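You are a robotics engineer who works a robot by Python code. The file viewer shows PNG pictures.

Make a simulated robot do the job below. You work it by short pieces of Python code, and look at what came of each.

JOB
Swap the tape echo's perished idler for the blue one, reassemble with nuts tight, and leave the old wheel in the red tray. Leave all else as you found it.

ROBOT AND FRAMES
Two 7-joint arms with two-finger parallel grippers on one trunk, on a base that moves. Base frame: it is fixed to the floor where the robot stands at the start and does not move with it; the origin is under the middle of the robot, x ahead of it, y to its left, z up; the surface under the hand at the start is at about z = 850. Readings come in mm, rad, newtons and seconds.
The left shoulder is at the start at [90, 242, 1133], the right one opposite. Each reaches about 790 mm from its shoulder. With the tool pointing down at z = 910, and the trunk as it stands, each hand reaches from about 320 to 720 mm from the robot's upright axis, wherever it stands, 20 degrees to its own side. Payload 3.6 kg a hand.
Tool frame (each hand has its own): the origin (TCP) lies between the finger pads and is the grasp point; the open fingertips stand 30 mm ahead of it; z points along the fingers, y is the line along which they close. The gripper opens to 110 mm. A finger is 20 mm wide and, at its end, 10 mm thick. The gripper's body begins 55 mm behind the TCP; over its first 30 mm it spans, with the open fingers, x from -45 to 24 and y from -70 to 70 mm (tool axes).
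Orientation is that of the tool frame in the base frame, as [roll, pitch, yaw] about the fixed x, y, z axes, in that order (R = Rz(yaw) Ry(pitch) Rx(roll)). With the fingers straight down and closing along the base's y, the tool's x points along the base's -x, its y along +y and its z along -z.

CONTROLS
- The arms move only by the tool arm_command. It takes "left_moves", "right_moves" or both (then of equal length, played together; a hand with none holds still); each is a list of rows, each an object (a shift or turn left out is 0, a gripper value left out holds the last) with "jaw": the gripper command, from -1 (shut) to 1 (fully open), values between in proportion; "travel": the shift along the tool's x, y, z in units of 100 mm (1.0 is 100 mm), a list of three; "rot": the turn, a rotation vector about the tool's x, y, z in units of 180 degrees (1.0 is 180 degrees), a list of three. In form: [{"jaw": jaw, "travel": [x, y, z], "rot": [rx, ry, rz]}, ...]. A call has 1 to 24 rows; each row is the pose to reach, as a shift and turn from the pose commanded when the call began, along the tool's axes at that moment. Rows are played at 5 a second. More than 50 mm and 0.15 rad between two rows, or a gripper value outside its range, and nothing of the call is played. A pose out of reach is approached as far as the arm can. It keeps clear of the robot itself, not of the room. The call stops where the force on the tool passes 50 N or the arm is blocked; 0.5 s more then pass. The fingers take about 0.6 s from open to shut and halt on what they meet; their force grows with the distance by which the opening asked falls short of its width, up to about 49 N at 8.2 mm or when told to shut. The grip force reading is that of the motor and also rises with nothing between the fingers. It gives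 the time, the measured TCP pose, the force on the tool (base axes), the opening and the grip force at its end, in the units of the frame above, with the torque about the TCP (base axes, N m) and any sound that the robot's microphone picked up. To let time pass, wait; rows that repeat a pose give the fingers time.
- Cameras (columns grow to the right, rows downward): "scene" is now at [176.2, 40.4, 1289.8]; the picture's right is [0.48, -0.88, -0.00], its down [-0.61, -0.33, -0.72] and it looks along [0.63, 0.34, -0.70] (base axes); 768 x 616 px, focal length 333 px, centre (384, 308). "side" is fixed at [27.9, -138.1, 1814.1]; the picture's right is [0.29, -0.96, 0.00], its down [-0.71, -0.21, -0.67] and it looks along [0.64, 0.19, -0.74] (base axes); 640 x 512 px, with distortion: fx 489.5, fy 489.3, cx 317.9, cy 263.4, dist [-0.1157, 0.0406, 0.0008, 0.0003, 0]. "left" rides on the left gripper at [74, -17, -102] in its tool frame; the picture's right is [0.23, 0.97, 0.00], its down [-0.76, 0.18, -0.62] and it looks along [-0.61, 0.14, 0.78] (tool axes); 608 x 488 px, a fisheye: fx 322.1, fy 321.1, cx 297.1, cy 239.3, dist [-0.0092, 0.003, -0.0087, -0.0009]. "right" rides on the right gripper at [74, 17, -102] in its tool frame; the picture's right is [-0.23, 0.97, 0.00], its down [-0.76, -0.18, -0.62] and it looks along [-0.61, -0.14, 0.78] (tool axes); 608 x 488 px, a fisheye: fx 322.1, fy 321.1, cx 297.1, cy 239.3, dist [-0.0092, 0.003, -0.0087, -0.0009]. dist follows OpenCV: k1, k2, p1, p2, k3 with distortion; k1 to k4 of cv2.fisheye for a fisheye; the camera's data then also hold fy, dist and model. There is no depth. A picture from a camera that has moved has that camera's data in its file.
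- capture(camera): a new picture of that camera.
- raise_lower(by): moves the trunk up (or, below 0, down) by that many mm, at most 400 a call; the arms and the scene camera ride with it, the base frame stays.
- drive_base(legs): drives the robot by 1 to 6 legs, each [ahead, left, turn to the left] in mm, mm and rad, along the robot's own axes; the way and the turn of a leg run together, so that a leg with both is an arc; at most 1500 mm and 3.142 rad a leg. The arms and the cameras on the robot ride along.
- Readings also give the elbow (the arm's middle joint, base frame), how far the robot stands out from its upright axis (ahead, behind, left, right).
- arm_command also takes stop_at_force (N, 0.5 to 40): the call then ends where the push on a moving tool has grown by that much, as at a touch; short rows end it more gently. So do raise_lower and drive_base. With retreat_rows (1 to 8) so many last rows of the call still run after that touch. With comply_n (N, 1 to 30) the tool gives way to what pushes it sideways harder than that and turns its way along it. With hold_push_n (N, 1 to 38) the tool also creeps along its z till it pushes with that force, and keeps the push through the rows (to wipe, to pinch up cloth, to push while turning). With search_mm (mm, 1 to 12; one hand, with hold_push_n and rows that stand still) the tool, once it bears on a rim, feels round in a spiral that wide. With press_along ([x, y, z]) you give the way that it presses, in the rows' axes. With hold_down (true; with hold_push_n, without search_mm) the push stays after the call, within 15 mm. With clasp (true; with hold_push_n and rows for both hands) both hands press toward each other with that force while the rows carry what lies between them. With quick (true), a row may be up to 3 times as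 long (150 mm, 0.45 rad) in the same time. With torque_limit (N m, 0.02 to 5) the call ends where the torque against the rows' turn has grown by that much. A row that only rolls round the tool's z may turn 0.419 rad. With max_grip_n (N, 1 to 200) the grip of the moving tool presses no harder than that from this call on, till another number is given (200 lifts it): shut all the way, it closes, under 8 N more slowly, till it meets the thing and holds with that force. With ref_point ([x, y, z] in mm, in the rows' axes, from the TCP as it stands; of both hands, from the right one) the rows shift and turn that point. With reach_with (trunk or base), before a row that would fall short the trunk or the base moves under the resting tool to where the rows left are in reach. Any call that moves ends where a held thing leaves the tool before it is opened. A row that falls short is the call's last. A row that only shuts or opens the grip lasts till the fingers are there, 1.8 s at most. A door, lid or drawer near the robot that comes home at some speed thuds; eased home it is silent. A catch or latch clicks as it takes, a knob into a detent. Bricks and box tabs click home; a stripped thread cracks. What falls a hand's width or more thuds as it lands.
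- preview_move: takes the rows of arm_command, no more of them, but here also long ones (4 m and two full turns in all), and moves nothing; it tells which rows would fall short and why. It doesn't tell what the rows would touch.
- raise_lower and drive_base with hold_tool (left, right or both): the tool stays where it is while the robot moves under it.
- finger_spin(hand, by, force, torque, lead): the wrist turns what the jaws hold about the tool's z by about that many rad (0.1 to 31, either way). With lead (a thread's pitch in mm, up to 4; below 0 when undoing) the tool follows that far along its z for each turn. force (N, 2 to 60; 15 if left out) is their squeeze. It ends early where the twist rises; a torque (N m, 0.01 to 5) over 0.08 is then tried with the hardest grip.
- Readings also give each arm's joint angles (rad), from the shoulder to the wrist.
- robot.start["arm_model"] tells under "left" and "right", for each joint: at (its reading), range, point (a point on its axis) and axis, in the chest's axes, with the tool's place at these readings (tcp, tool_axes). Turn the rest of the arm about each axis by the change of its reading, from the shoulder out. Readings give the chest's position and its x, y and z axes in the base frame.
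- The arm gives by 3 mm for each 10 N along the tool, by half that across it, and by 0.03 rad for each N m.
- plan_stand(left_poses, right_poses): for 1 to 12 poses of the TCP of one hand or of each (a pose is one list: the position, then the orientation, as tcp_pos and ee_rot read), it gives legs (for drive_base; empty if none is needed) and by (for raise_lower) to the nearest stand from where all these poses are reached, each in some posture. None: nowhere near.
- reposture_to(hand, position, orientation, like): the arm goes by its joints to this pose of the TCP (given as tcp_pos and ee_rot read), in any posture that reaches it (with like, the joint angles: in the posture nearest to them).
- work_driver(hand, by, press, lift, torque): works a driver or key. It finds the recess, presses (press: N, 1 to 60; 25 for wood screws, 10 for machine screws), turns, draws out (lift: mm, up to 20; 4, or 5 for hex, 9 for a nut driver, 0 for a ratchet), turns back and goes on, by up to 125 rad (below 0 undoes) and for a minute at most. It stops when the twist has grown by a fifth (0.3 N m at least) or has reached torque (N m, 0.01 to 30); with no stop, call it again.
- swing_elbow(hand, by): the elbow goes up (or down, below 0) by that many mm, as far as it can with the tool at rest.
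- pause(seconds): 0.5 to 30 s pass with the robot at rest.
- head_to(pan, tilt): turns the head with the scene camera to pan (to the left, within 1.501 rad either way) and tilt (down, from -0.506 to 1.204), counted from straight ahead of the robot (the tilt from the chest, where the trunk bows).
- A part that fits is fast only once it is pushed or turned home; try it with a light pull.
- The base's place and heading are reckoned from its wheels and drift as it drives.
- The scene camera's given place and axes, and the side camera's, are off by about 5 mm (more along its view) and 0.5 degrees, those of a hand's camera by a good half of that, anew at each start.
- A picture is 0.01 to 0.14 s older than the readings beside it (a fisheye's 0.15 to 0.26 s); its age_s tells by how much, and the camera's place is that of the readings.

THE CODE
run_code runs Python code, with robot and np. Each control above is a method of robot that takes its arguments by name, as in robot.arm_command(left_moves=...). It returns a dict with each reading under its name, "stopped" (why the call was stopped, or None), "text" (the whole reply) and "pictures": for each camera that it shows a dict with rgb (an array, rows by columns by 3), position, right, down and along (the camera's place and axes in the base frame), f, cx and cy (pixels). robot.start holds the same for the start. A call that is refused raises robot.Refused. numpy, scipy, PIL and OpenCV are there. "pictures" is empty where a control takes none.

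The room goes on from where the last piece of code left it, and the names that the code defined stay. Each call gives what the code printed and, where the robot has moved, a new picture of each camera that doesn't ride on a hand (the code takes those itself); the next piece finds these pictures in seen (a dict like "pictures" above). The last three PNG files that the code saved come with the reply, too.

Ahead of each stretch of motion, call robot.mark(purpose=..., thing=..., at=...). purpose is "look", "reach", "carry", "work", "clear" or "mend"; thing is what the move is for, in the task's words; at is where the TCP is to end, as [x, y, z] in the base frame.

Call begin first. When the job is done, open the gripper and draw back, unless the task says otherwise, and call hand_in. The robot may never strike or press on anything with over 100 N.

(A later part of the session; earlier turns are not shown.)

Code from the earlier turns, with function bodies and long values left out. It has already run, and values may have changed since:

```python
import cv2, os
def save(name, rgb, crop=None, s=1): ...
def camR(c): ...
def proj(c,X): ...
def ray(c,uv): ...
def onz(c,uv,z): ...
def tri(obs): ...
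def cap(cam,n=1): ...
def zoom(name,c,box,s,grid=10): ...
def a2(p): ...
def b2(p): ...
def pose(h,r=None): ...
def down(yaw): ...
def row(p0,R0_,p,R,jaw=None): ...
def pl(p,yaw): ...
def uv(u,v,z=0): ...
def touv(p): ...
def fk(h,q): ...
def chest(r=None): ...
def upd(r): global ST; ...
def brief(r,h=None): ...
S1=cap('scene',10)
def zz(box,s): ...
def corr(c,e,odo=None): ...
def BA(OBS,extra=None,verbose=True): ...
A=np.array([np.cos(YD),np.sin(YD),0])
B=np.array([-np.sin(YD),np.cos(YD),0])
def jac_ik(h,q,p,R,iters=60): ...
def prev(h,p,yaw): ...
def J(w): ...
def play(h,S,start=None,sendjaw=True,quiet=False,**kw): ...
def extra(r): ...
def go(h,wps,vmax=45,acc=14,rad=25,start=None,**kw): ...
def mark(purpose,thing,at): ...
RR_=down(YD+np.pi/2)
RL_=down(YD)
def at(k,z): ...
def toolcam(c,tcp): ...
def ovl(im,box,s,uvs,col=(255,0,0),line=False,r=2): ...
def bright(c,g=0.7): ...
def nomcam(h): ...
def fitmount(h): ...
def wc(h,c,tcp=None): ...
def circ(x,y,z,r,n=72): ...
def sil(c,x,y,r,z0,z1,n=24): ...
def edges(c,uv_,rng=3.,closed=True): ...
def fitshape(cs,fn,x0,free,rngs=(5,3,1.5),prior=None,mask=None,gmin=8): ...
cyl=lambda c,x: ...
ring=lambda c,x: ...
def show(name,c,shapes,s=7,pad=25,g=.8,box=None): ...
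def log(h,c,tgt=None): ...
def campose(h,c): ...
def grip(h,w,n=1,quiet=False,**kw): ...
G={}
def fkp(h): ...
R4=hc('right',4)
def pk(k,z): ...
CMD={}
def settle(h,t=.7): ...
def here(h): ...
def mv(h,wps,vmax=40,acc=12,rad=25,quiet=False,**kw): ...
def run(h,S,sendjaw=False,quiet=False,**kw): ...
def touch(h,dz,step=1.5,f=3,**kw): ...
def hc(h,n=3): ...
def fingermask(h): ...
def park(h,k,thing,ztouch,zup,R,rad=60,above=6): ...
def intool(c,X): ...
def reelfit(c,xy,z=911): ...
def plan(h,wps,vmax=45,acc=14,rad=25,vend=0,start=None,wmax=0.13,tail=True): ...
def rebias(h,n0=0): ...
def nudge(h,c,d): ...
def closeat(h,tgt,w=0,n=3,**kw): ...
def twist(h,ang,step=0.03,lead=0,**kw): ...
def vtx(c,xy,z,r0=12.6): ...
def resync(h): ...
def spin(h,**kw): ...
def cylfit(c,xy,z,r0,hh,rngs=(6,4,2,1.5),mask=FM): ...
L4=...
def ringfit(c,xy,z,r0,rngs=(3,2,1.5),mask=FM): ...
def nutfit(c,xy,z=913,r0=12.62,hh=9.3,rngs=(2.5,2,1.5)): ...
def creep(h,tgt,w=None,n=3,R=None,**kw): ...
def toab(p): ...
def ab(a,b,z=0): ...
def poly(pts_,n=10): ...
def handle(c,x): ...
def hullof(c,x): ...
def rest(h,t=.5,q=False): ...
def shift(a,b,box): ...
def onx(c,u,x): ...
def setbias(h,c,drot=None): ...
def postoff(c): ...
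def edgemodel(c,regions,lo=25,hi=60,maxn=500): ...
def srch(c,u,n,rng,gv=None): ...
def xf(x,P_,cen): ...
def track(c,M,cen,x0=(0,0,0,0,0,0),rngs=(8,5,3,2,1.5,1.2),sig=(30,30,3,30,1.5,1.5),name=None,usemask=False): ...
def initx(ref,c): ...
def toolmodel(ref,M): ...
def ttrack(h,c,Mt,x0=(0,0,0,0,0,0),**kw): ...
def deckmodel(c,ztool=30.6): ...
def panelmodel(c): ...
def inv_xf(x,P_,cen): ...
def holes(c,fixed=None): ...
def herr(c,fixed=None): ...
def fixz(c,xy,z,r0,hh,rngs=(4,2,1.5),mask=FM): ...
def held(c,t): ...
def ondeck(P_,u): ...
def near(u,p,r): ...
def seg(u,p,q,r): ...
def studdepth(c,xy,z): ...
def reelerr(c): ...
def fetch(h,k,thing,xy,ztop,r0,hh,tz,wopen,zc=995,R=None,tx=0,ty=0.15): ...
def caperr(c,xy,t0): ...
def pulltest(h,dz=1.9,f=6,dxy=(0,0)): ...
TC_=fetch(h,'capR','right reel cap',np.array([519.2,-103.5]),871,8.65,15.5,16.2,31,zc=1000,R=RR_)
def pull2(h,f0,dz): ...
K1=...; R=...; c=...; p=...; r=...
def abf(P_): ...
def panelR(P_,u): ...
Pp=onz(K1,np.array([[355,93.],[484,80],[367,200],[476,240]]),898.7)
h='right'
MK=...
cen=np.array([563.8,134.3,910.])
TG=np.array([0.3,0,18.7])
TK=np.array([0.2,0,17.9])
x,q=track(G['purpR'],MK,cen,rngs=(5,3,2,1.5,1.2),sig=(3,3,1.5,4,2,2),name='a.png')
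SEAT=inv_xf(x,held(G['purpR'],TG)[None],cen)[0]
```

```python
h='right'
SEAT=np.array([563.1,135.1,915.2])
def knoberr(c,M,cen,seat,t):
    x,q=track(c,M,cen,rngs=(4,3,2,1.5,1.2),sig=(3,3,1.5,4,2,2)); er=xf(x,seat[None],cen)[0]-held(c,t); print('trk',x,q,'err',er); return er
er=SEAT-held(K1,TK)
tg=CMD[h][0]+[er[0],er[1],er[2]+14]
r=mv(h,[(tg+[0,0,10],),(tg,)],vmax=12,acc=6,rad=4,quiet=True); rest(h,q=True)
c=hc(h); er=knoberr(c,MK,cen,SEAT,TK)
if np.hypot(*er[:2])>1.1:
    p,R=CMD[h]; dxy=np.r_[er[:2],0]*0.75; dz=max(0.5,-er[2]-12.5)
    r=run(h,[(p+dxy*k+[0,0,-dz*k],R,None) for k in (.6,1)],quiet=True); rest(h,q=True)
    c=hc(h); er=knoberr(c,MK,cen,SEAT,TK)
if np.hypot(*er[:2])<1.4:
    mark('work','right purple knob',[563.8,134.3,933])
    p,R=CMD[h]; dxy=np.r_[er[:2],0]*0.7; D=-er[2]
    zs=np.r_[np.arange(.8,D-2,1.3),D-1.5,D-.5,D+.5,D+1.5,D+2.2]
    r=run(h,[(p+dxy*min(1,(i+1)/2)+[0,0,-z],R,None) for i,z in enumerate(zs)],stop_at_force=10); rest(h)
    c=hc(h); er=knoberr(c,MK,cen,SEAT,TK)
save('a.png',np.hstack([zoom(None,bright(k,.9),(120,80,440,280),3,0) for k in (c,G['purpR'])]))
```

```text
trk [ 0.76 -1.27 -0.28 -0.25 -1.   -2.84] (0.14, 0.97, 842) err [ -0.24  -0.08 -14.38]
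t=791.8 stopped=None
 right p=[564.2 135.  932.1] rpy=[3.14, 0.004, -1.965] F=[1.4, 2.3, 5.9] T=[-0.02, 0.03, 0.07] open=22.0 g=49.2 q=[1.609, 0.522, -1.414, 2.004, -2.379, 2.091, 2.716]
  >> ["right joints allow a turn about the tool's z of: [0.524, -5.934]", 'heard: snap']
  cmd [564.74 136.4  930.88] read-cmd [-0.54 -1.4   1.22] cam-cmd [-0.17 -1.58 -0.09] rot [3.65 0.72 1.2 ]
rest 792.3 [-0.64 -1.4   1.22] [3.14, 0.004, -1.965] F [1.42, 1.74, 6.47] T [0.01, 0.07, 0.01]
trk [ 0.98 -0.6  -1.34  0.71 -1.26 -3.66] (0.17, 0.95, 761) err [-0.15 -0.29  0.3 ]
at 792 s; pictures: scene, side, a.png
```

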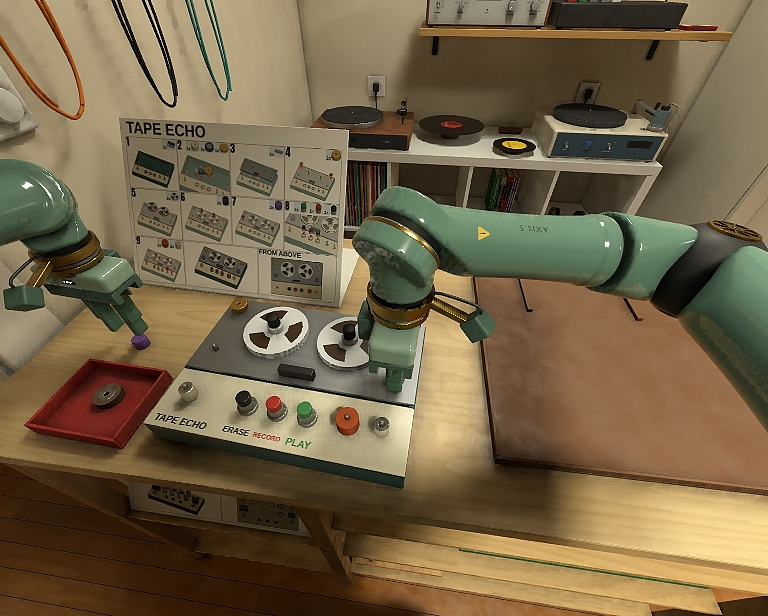

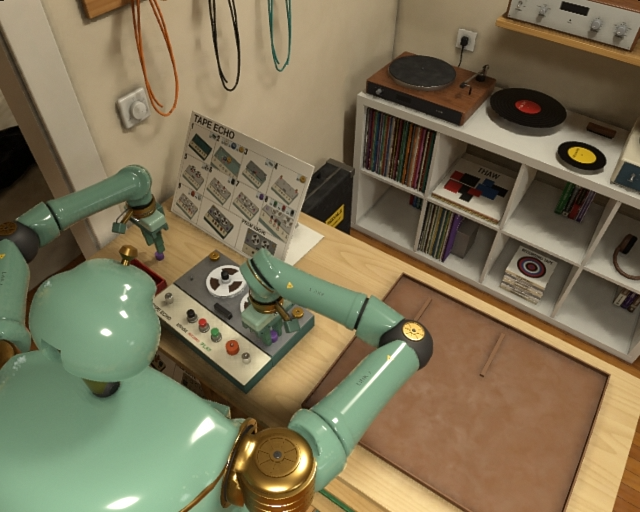

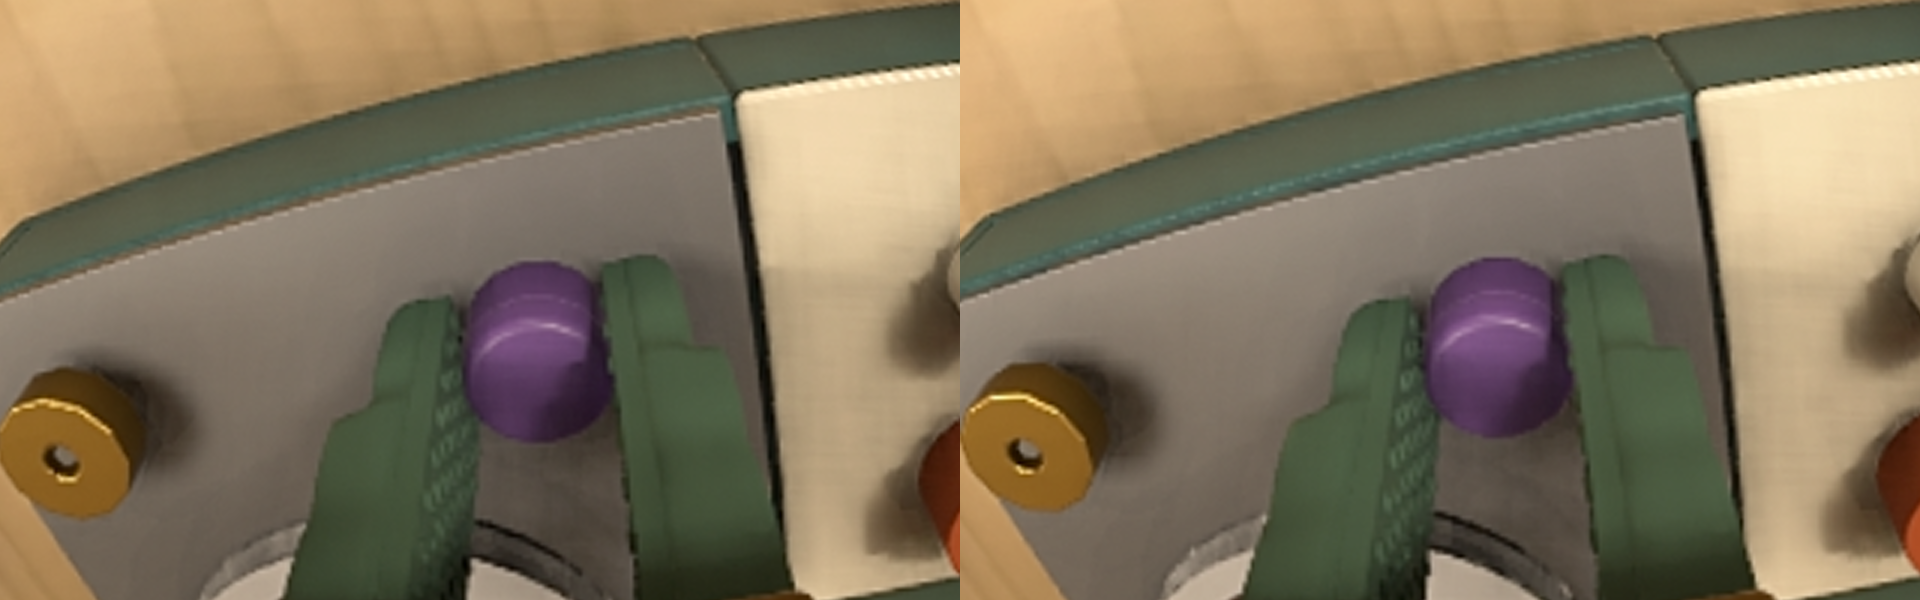

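```python
h='right'
def pull3(h,f0):
    p,R=CMD[h]; z0=pose(h)[0][2]; dz=(f0+3.3)*0.33
    r=run(h,[(p+[0,0,dz*k],R,None) for k in (.35,.65,.85,1,1,1,1)],quiet=True,stop_at_force=4); extra(r)
    print('pull: stopped',r['stopped'],'rose',pose(h)[0][2]-z0,'F',r[h+'_ft_force'],r.get(h+'_mean force'))
    return r
r=pull3(h,6.4)
c=hc(h); er=knoberr(c,MK,cen,SEAT,TK)
cl=hc('left'); X,t,e=cylfit(cl,(746.8,529.8),864.5,11.2,15,rngs=(5,3,2,1.5)); print(X,t,e,fixz(cl,X[:2],864.8,11.2,15,rngs=(3,2,1.5)))
show('a.png',cl,[sil(cl,X[0],X[1],11.2,X[2]-15,X[2])],s=6,pad=30)
```

```text
>> ["right joints allow a turn about the tool's z of: [0.524, -5.934]", "stopped in row 6 (right hand): the force on the tool changed by as much as was asked; the commanded pose now lies on the row's line, as far along as the tool got"]
pull: stopped stopped in row 6 (right hand): the force on the tool changed by as much as was asked; the commanded pose now lies on the row's line, as far along as the tool got rose 0.0 F [1.4, -0.8, -1.2] [3.11, -0.56, -3.32]
trk [ 1.03 -0.56 -1.36  0.63 -1.39 -3.81] (0.17, 0.95, 764) err [-0.16 -0.33  0.3 ]
[746.74 529.55 862.96] [-0.55 -1.53 55.29] 0.12032648111195285 (array([745.94, 529.77, 864.8 ]), array([ 0.28, -1.63, 53.46]), 0.2621627148620268)
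at 794 s; pictures: scene, side, a.png
```

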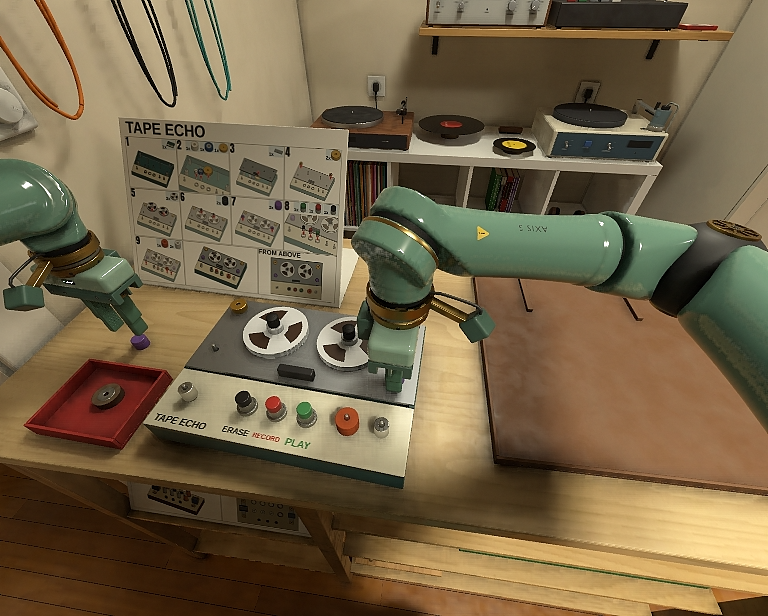

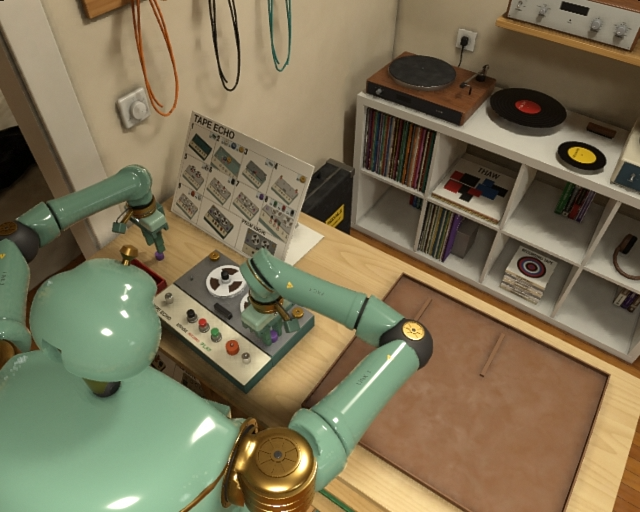

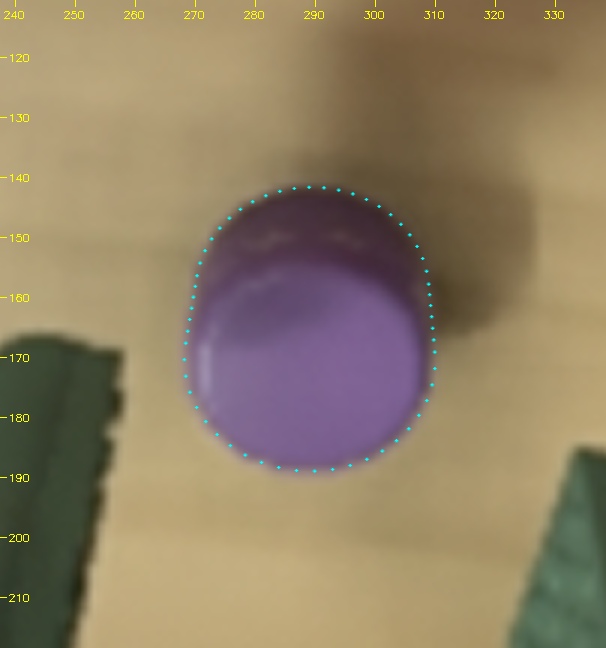

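```python
h='right'
G['purpR2']=c
p,R=CMD[h]
mark('clear','right purple knob',[500,-70,1030])
r=grip(h,35,n=2,quiet=True); extra(r)
r=mv(h,[(np.r_[p[:2],1005],None,37),([500,-70,1030],RR_,80)],vmax=40,acc=12,rad=35,quiet=True); print(r['stopped'],r['right_opening'])
h='left'
mark('reach','left purple knob',[746.5,529.6,883])
cl=hc(h); X,t,e=cylfit(cl,(746.8,529.8),864.5,11.2,15,rngs=(5,3,2,1.5)); X2,t2,e2=fixz(cl,X[:2],864.6,11.2,15,rngs=(3,2,1.5)); t=(t+t2)/2; print(t)
tg=nudge(h,cl,[t[0]-.5,t[1],t[2]-18.6])
r=mv(h,[(tg+[0,0,15],None,33),(tg,None,31)],vmax=16,acc=7,rad=6,quiet=True)
r=grip(h,0,max_grip_n=200); rest(h,q=True)
c=hc(h); X,TKL,e=cylfit(c,X2[:2],864.6,11.2,15,rngs=(3,2,1.5)); print('held',X,TKL,e,c['tcp'][0],fixz(c,X[:2],864.4,11.2,15,rngs=(2,1.5)))
if abs(r['left_opening']-22)<2:
    p,R=CMD[h]; mark('carry','left purple knob',[667.6,385,933])
    r=mv(h,[(np.r_[p[:2],980],),([667.0,385.5,982],RL_),([667.0,385.5,974],)],vmax=36,acc=11,rad=[50,8]); rest(h)
    c=hc(h); KL1=c; pn=held(c,TKL); X,t,e=cylfit(c,pn[:2],pn[2],11.2,15,rngs=(2,1.5)); print(X,t,e)
    save('a.png',zoom(None,bright(c,.9),(0,0,480,330),3,20))
    save('b.png',np.hstack([zoom(None,bright(k,.9),(255,135,330,240),9) for k in (c,L4)]))
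```

```text
>> ["right joints allow a turn about the tool's z of: [0.524, -5.934]"]
None 79.3
[-0.37 -1.56 54.25]
t=800.8 stopped=None
 left p=[747.5 530.1 884.4] rpy=[3.139, -0.005, 2.741] F=[-0.2, -0.1, 0.0] T=[-0.02, -0.03, 0.01] open=21.8 g=48.9 q=[1.719, 0.684, -1.67, 1.185, 2.11, -1.728, 0.634]
  >> ["left joints allow a turn about the tool's z of: [3.84, -2.618]"]
held [746.8  531.47 864.71] [ 0.76  0.35 18.88] 0.29609305040507844 [747.43 530.75 883.58] (array([746.99, 531.42, 864.4 ]), array([ 0.57,  0.38, 19.19]), 0.2903505906678253)
t=803.9 stopped=None
 left p=[667.2 386.  971.9] rpy=[3.138, -0.001, 2.74] F=[0.8, -0.2, 0.1] T=[0.0, -0.01, 0.06] open=21.8 g=49.5 q=[1.955, 0.595, -1.723, 1.646, 2.295, -1.833, 1.211]
  >> ["left joints allow a turn about the tool's z of: [4.887, -2.269]"]
  cmd [667.  385.5 974. ] read-cmd [ 0.2  0.5 -2.1] cam-cmd [-0.85  1.8  -3.5 ] rot [ 2.88  0.89 -3.9 ]
rest 804.4 [ 0.2  0.6 -2. ] [3.138, -0.001, 2.74] F [0.07, 0.34, 0.07] T [-0.03, -0.01, 0.03]
[665.91 387.22 952.63] [ 0.85  0.1  18.61] 0.1973607235055796
at 804 s; pictures: scene, side, a.png, b.png
```

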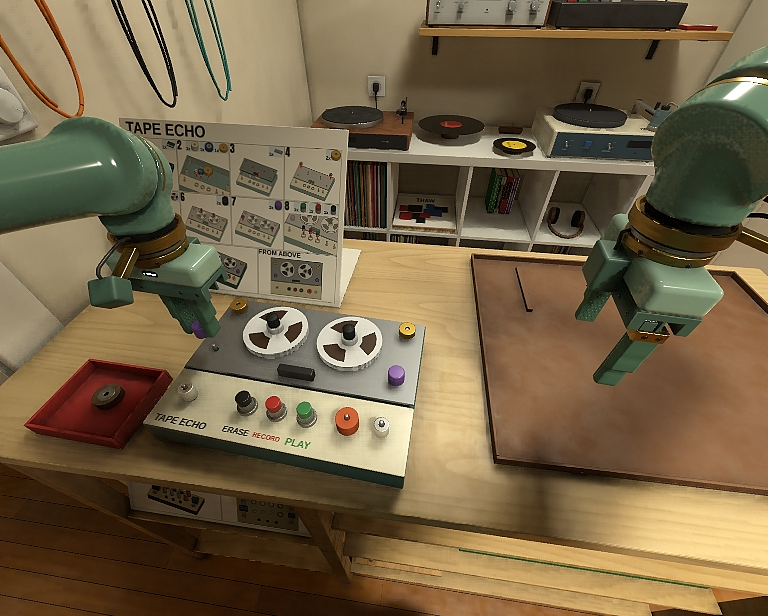

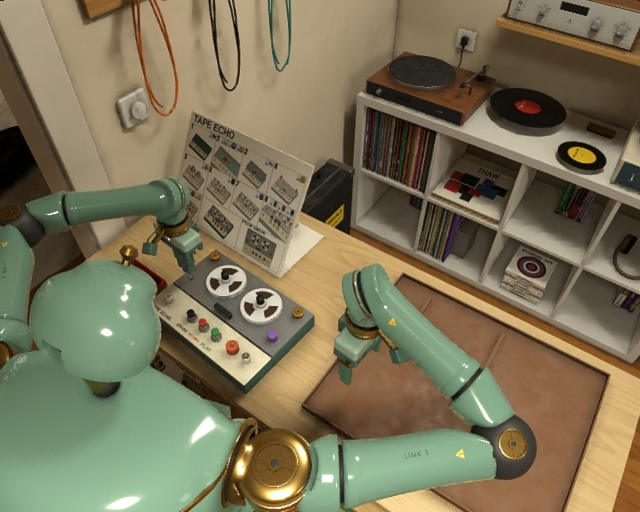

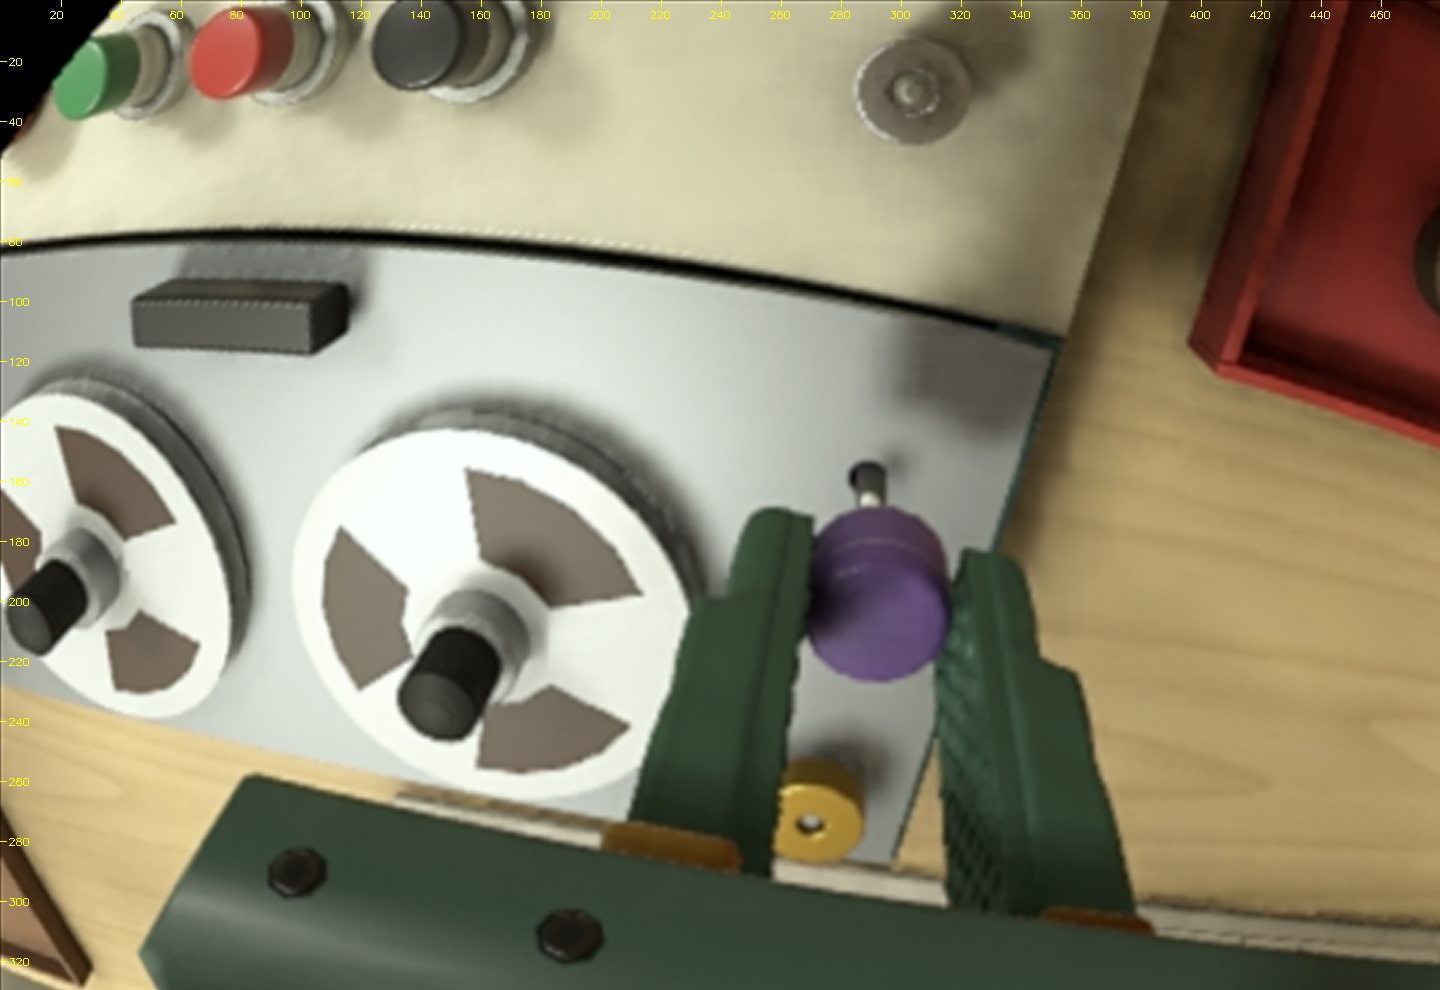

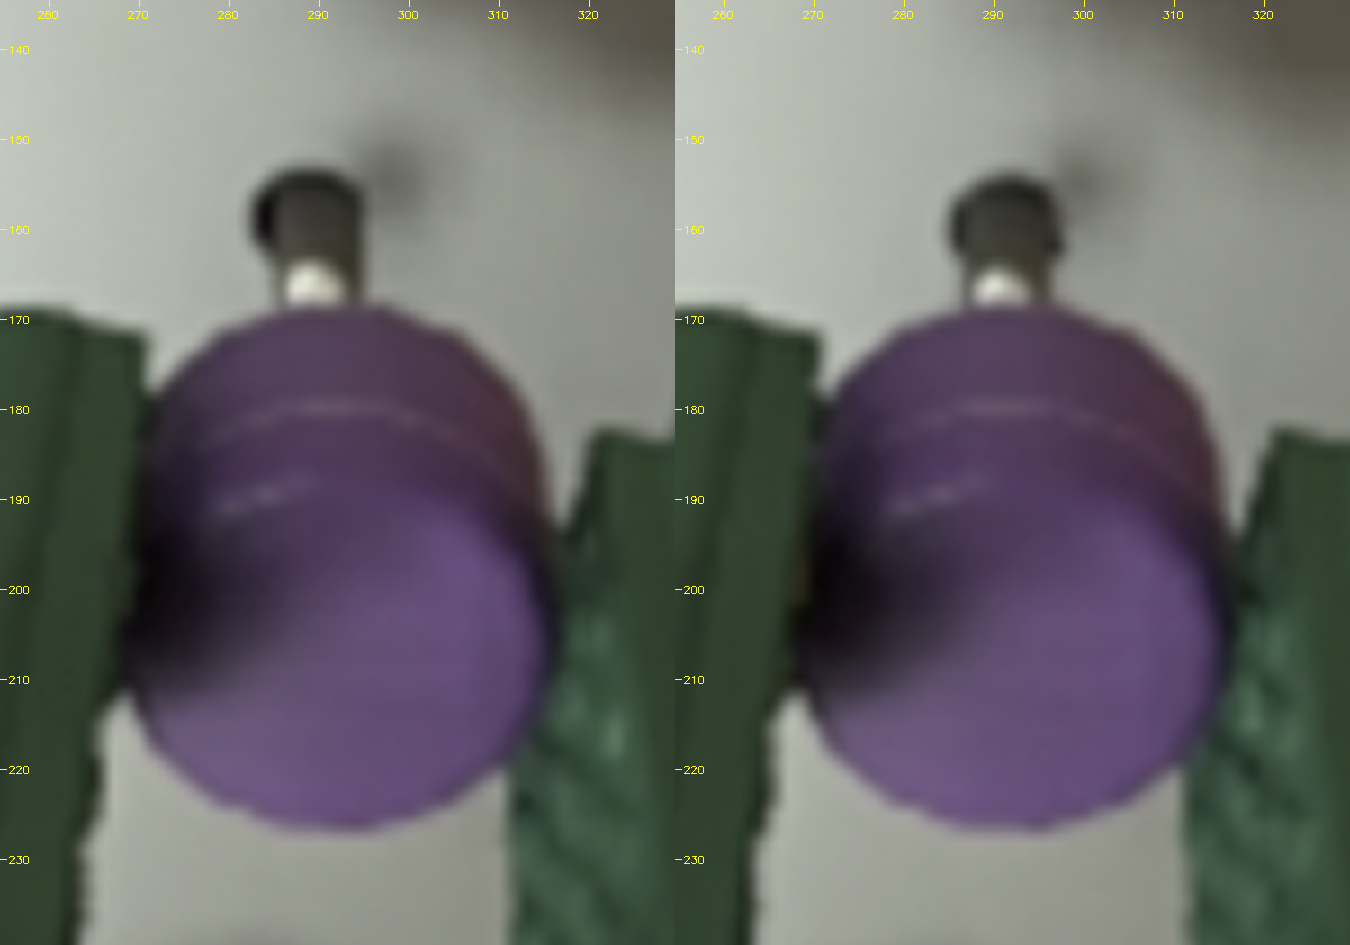

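```python
h='left'
MKL=edgemodel(KL1,[(898.7,lambda P_,u: seg(u,(5,79),(100,75),2.)|seg(u,(100,75),(200,82),2.)|seg(u,(200,82),(280,96),2.)|seg(u,(280,96),(352,111),2.)|seg(u,(357,108),(387,3),2.5)),
                   (898.7,lambda P_,u: seg(u,(5,85),(100,81),2.)|seg(u,(125,82),(200,88),2.)|seg(u,(200,88),(280,101),2.)|seg(u,(350,120),(333,175),2.0)),
                   (916,lambda P_,u: near(u,(303.5,30),20)&(u[:,1]>20)&(u[:,0]<318))],lo=12,hi=30)
cenL=np.array([667.6,385,910.]); TKL=np.array([0.8,0.1,18.7])
x,q=track(G['purpL'],MKL,cenL,rngs=(5,3,2,1.5,1.2),sig=(3,3,1.5,4,2,2),name='a.png'); print(x,q)
SEATL=inv_xf(x,held(G['purpL'],TKL)[None],cenL)[0]; print('seat',SEATL,'err',SEATL-held(KL1,TKL))
for z in (908,909.7,911): print(z,onz(KL1,np.array([[290,167.]]),z))
print('hole',onz(KL1,np.array([[288.8,159]]),898.7))
```

```text
[-0.14  0.06 -0.07 -2.43 -5.73 -7.19] (0.27, 0.89, 812)
seat [667.54 385.49 915.13] err [  1.59  -1.71 -37.41]
908 [[668.01 385.38 908.  ]]
909.7 [[667.21 385.56 909.7 ]]
911 [[666.59 385.69 911.  ]]
hole [[667.1  384.69 898.7 ]]
at 804 s; pictures: a.png
```

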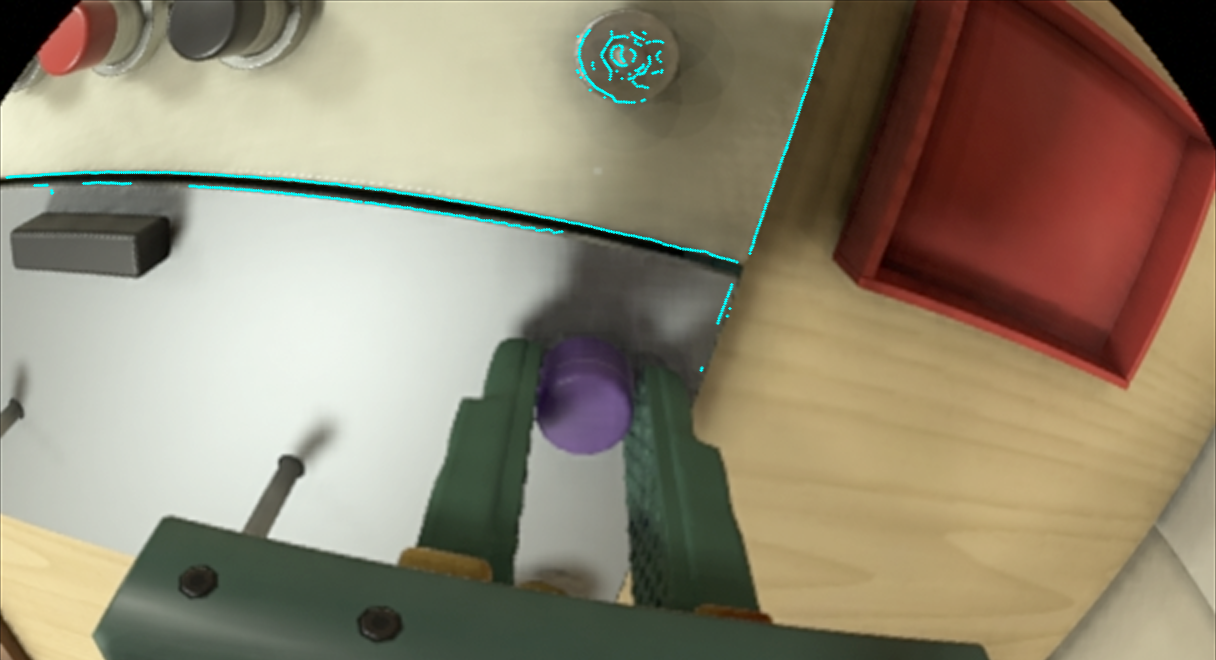

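```python
h='left'
SEATL=np.array([667.4,385.5,915.1])
er=SEATL-held(KL1,TKL)
tg=CMD[h][0]+[er[0],er[1],er[2]+14]
r=mv(h,[(tg+[0,0,10],),(tg,)],vmax=12,acc=6,rad=4,quiet=True); rest(h,q=True)
c=hc(h); er=knoberr(c,MKL,cenL,SEATL,TKL)
if np.hypot(*er[:2])>1.1:
    p,R=CMD[h]; dxy=np.r_[er[:2],0]*0.75; dz=max(0.5,-er[2]-12.5)
    r=run(h,[(p+dxy*k+[0,0,-dz*k],R,None) for k in (.6,1)],quiet=True); rest(h,q=True)
    c=hc(h); er=knoberr(c,MKL,cenL,SEATL,TKL)
if np.hypot(*er[:2])<1.4:
    mark('work','left purple knob',[667.6,385,933.5])
    p,R=CMD[h]; dxy=np.r_[er[:2],0]*0.7; D=-er[2]
    zs=np.r_[np.arange(.8,D-2,1.3),D-1.5,D-.5,D+.5,D+1.5,D+2.2]
    r=run(h,[(p+dxy*min(1,(i+1)/2)+[0,0,-z],R,None) for i,z in enumerate(zs)],stop_at_force=10); rest(h)
    c=hc(h); er=knoberr(c,MKL,cenL,SEATL,TKL)
save('a.png',np.hstack([zoom(None,bright(k,.9),(140,0,440,280),3,0) for k in (c,G['purpL'])]))
```

```text
trk [ 0.31 -0.05 -0.44  0.36 -0.46 -0.4 ] (0.2, 0.95, 860) err [ -0.96  -1.1  -14.11]
trk [-0.59 -0.22 -0.26  0.36 -0.07 -4.17] (0.21, 0.95, 868) err [  0.28   0.69 -13.15]
t=810.5 stopped=None
 left p=[667.1 384.3 933.9] rpy=[3.14, -0.001, 2.74] F=[0.5, -2.4, 2.7] T=[-0.01, 0.01, 0.0] open=21.8 g=48.5 q=[1.871, 0.593, -1.728, 1.642, 2.194, -1.765, 1.187]
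  >> ["left joints allow a turn about the tool's z of: [4.712, -2.269]", 'heard: snap']
  cmd [667.92 383.46 933.6 ] read-cmd [-0.82  0.84  0.3 ] cam-cmd [ 0.1   1.73 -1.59] rot [ 1.92  2.22 -2.75]
rest 811.0 [-0.92  0.84  0.3 ] [3.14, -0.001, 2.74] F [1.23, -3.32, 2.85] T [-0.06, 0.02, -0.03]
trk [-0.69 -0.32 -0.86  1.31  0.16 -5.28] (0.27, 0.86, 826) err [-0.11  0.01 -0.03]
at 811 s; pictures: scene, side, a.png
```

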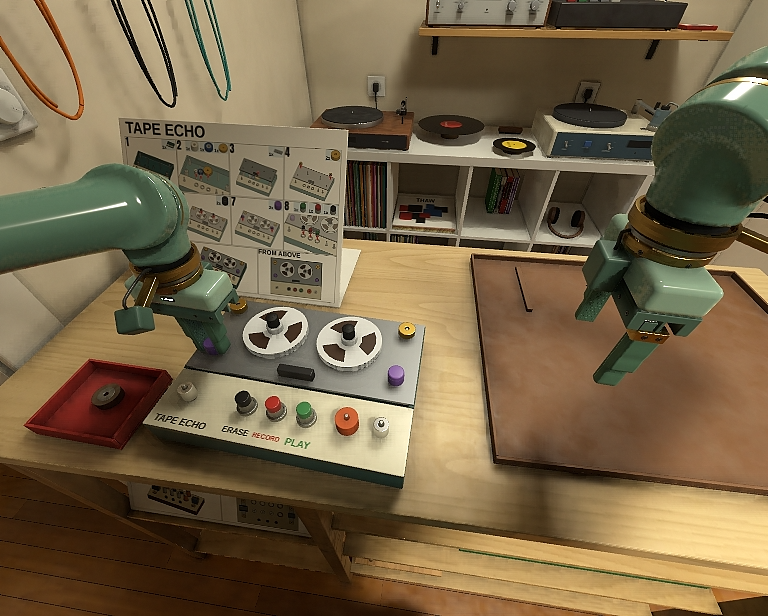

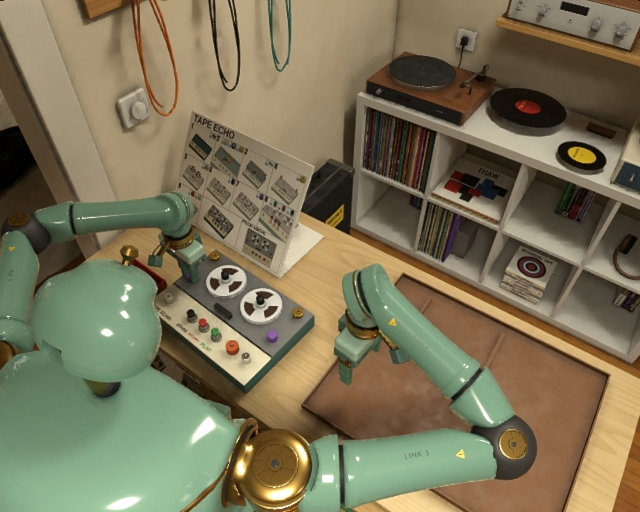

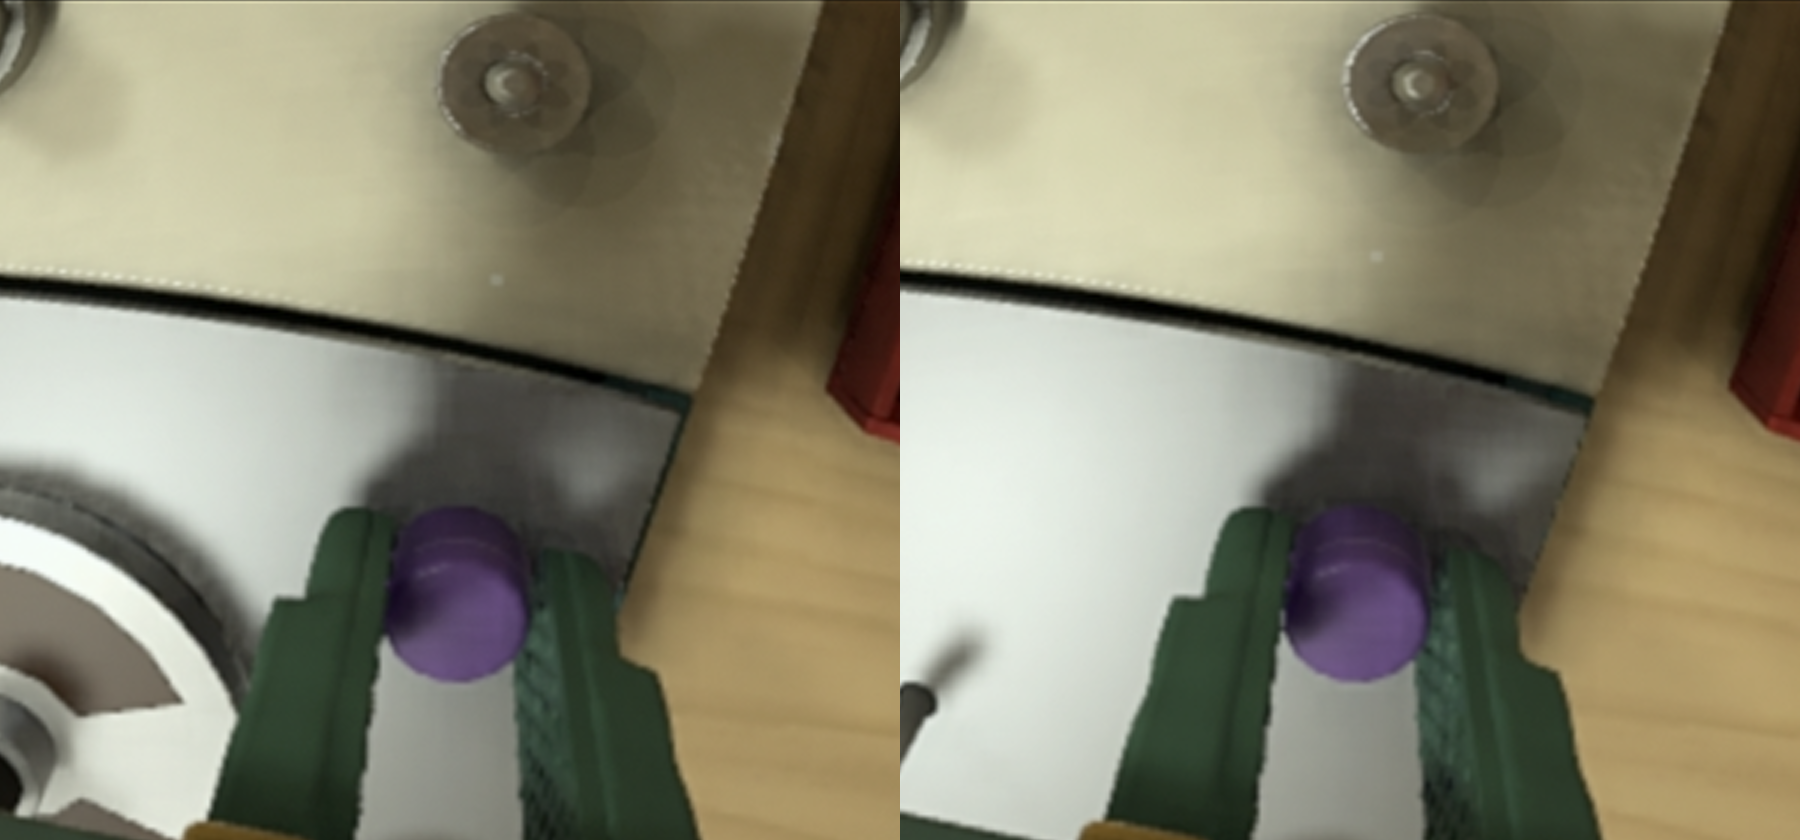

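```python
h='left'
z0=pose(h)[0][2]
r=pull3(h,3.4); fz=(r.get('left_mean force') or r['left_ft_force'])[2]
c=hc(h); er=knoberr(c,MKL,cenL,SEATL,TKL)
ok=abs(er[2])<0.6 and (r['stopped'] or fz<-1.5) and 'heard' not in r['text']
print(ok,fz)
if ok:
    G['purpL2']=c
    p,R=CMD[h]
    mark('clear','left purple knob',[640,540,1050])
    r=grip(h,34,n=2,quiet=True); extra(r)
    r=mv(h,[(np.r_[p[:2],1010],None,36),([640,540,1050],RL_,80)],vmax=38,acc=12,rad=35); 
    cs=cap('scene',3); save('a.png',zoom(None,cs,(10,270,450,500),3,0))
    print(type(S1), list(S1.keys())[:12])
```

```text
>> ["left joints allow a turn about the tool's z of: [4.712, -2.269]"]
pull: stopped None rose 0.0 F [-1.4, 0.1, -1.3] [-1.68, 0.03, -1.21]
trk [-0.69 -0.32 -0.73  1.22 -1.19 -7.03] (0.27, 0.87, 821) err [-0.17  0.05  0.07]
False -1.21
at 813 s; pictures: scene, side
```

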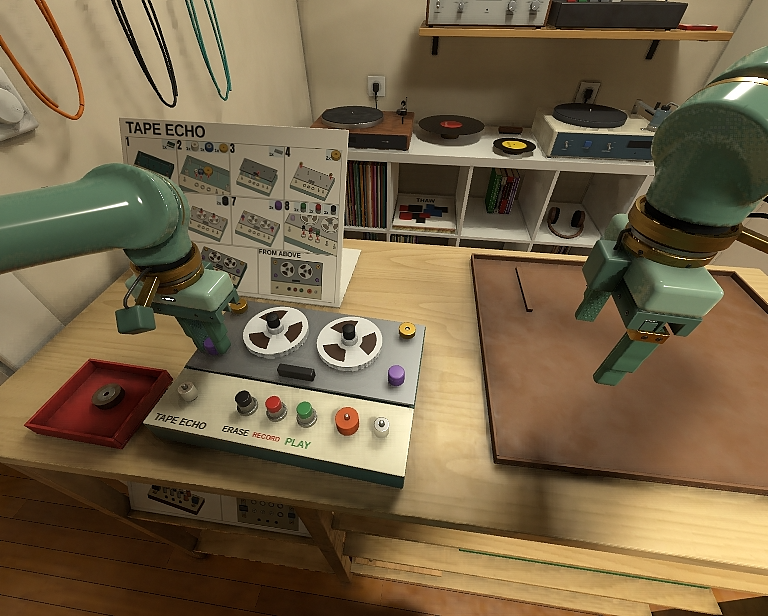

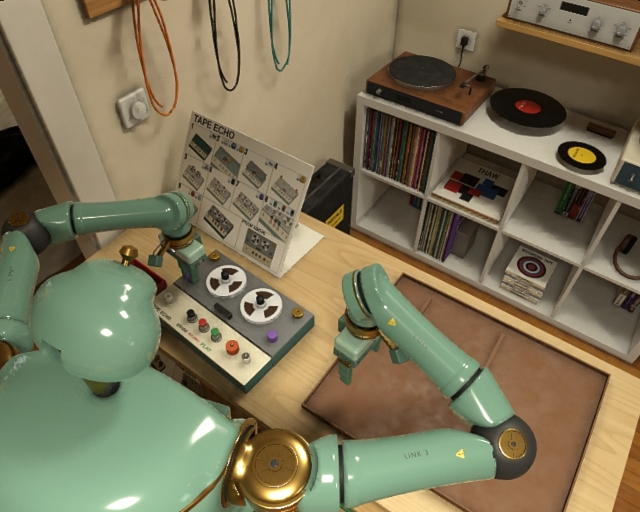

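```python
h='left'
p,R=CMD[h]; z0=pose(h)[0][2]
r=run(h,[(p+[0,0,z],R,None) for z in (.5,.9,.9,.9,.9)],quiet=True,stop_at_force=3); extra(r)
fz=(r.get('left_mean force') or r['left_ft_force'])[2]; print(r['stopped'],fz,pose(h)[0][2]-z0)
c=hc(h); er=knoberr(c,MKL,cenL,SEATL,TKL)
ok=abs(er[2])<0.6 and (bool(r['stopped']) or fz<-2) and 'heard' not in r['text']
print(ok,fz)
if ok:
    G['purpL2']=c
    p,R=CMD[h]
    mark('clear','left purple knob',[640,540,1050])
    r=grip(h,34,n=2,quiet=True); extra(r)
    r=mv(h,[(np.r_[p[:2],1010],None,36),([640,540,1050],RL_,80)],vmax=38,acc=12,rad=35); 
    cs=cap('scene',3); save('a.png',zoom(None,cs,(10,270,450,500),3,0))
print(type(S1), list(S1.keys())[:12])
```

```text
>> ["left joints allow a turn about the tool's z of: [4.712, -2.269]", "stopped in row 5 (left hand): the force on the tool changed by as much as was asked; the commanded pose now lies on the row's line, as far along as the tool got"]
stopped in row 5 (left hand): the force on the tool changed by as much as was asked; the commanded pose now lies on the row's line, as far along as the tool got -4.37 0.0
trk [-0.72 -0.28 -0.86  1.15 -0.15 -5.73] (0.28, 0.87, 817) err [-0.11  0.03 -0.02]
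True -4.37
  >> ["left joints allow a turn about the tool's z of: [4.712, -2.269]"]
t=817.8 stopped=None
 left p=[ 640.6  540.2 1048.5] rpy=[3.141, -0.002, 2.74] F=[-0.3, 0.0, 0.1] T=[-0.01, -0.01, -0.02] open=79.8 g=0.0 q=[2.145, 0.981, -1.73, 1.717, 2.51, -2.091, 1.045]
  >> ["left joints allow a turn about the tool's z of: [4.538, -2.269]"]
  cmd [ 640.  540. 1050.] read-cmd [ 0.6  0.2 -1.5] cam-cmd [-0.01  1.31 -1.9 ] rot [ 0.37  1.35 -4.36]
<class 'dict'> ['position', 'right', 'down', 'along', 'f', 'cx', 'cy', 'age_s', 'rgb']
at 818 s; pictures: scene, side, a.png
```

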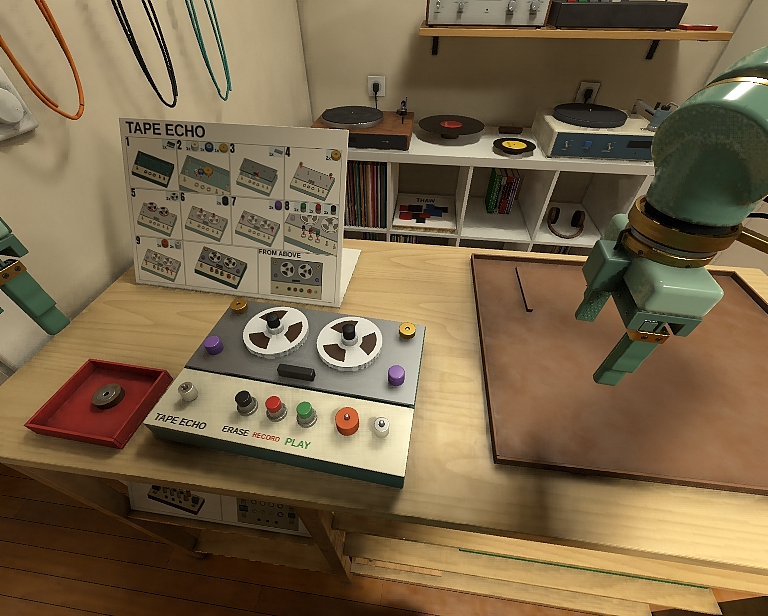

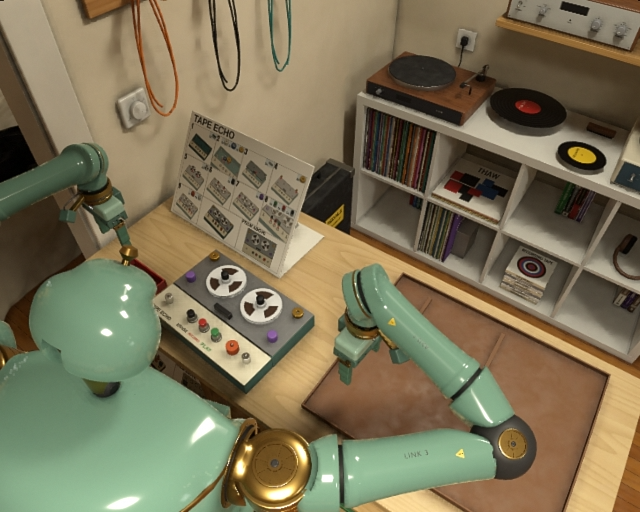

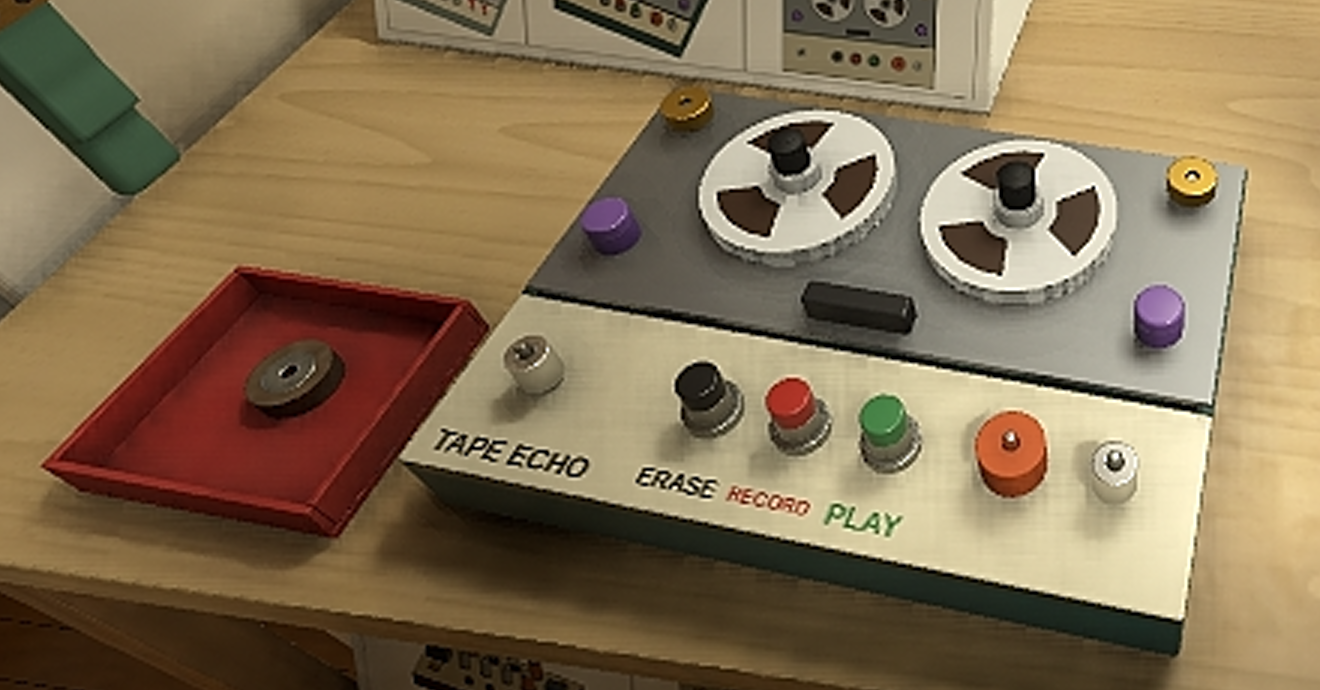

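```python
cs=cap('scene',4); cd=cap('side',4)
print(S1['position'],cs['position'],S1['along'],cs['along'])
# warp the early scene picture onto the present one (plane of the deck)
pts=np.array([[150,425],[405,475],[425,327],[235,300],[300,380.]]); Xw=onz(cs,pts,905); Hh,_=cv2.findHomography(proj(S1,Xw),pts)
w=dict(S1); w['rgb']=cv2.warpPerspective(S1['rgb'],Hh,(768,616),flags=cv2.INTER_CUBIC)
save('a.png',np.vstack([zoom(None,k,(10,270,450,500),3,0) for k in (w,cs)]))
s0=robot.start['pictures']['side']
save('b.png',np.hstack([s0['rgb'],cd['rgb']]),None,1.4)
save('c.png',np.vstack([zoom(None,k,(195,290,440,392),6,0) for k in (w,cs)]))
```

```text
[ 315.5  209.3 1289. ] [ 316.8  209.3 1286.2] [ 0.69 -0.14 -0.7 ] [ 0.69 -0.14 -0.7 ]
at 818 s; pictures: a.png, b.png, c.png
```

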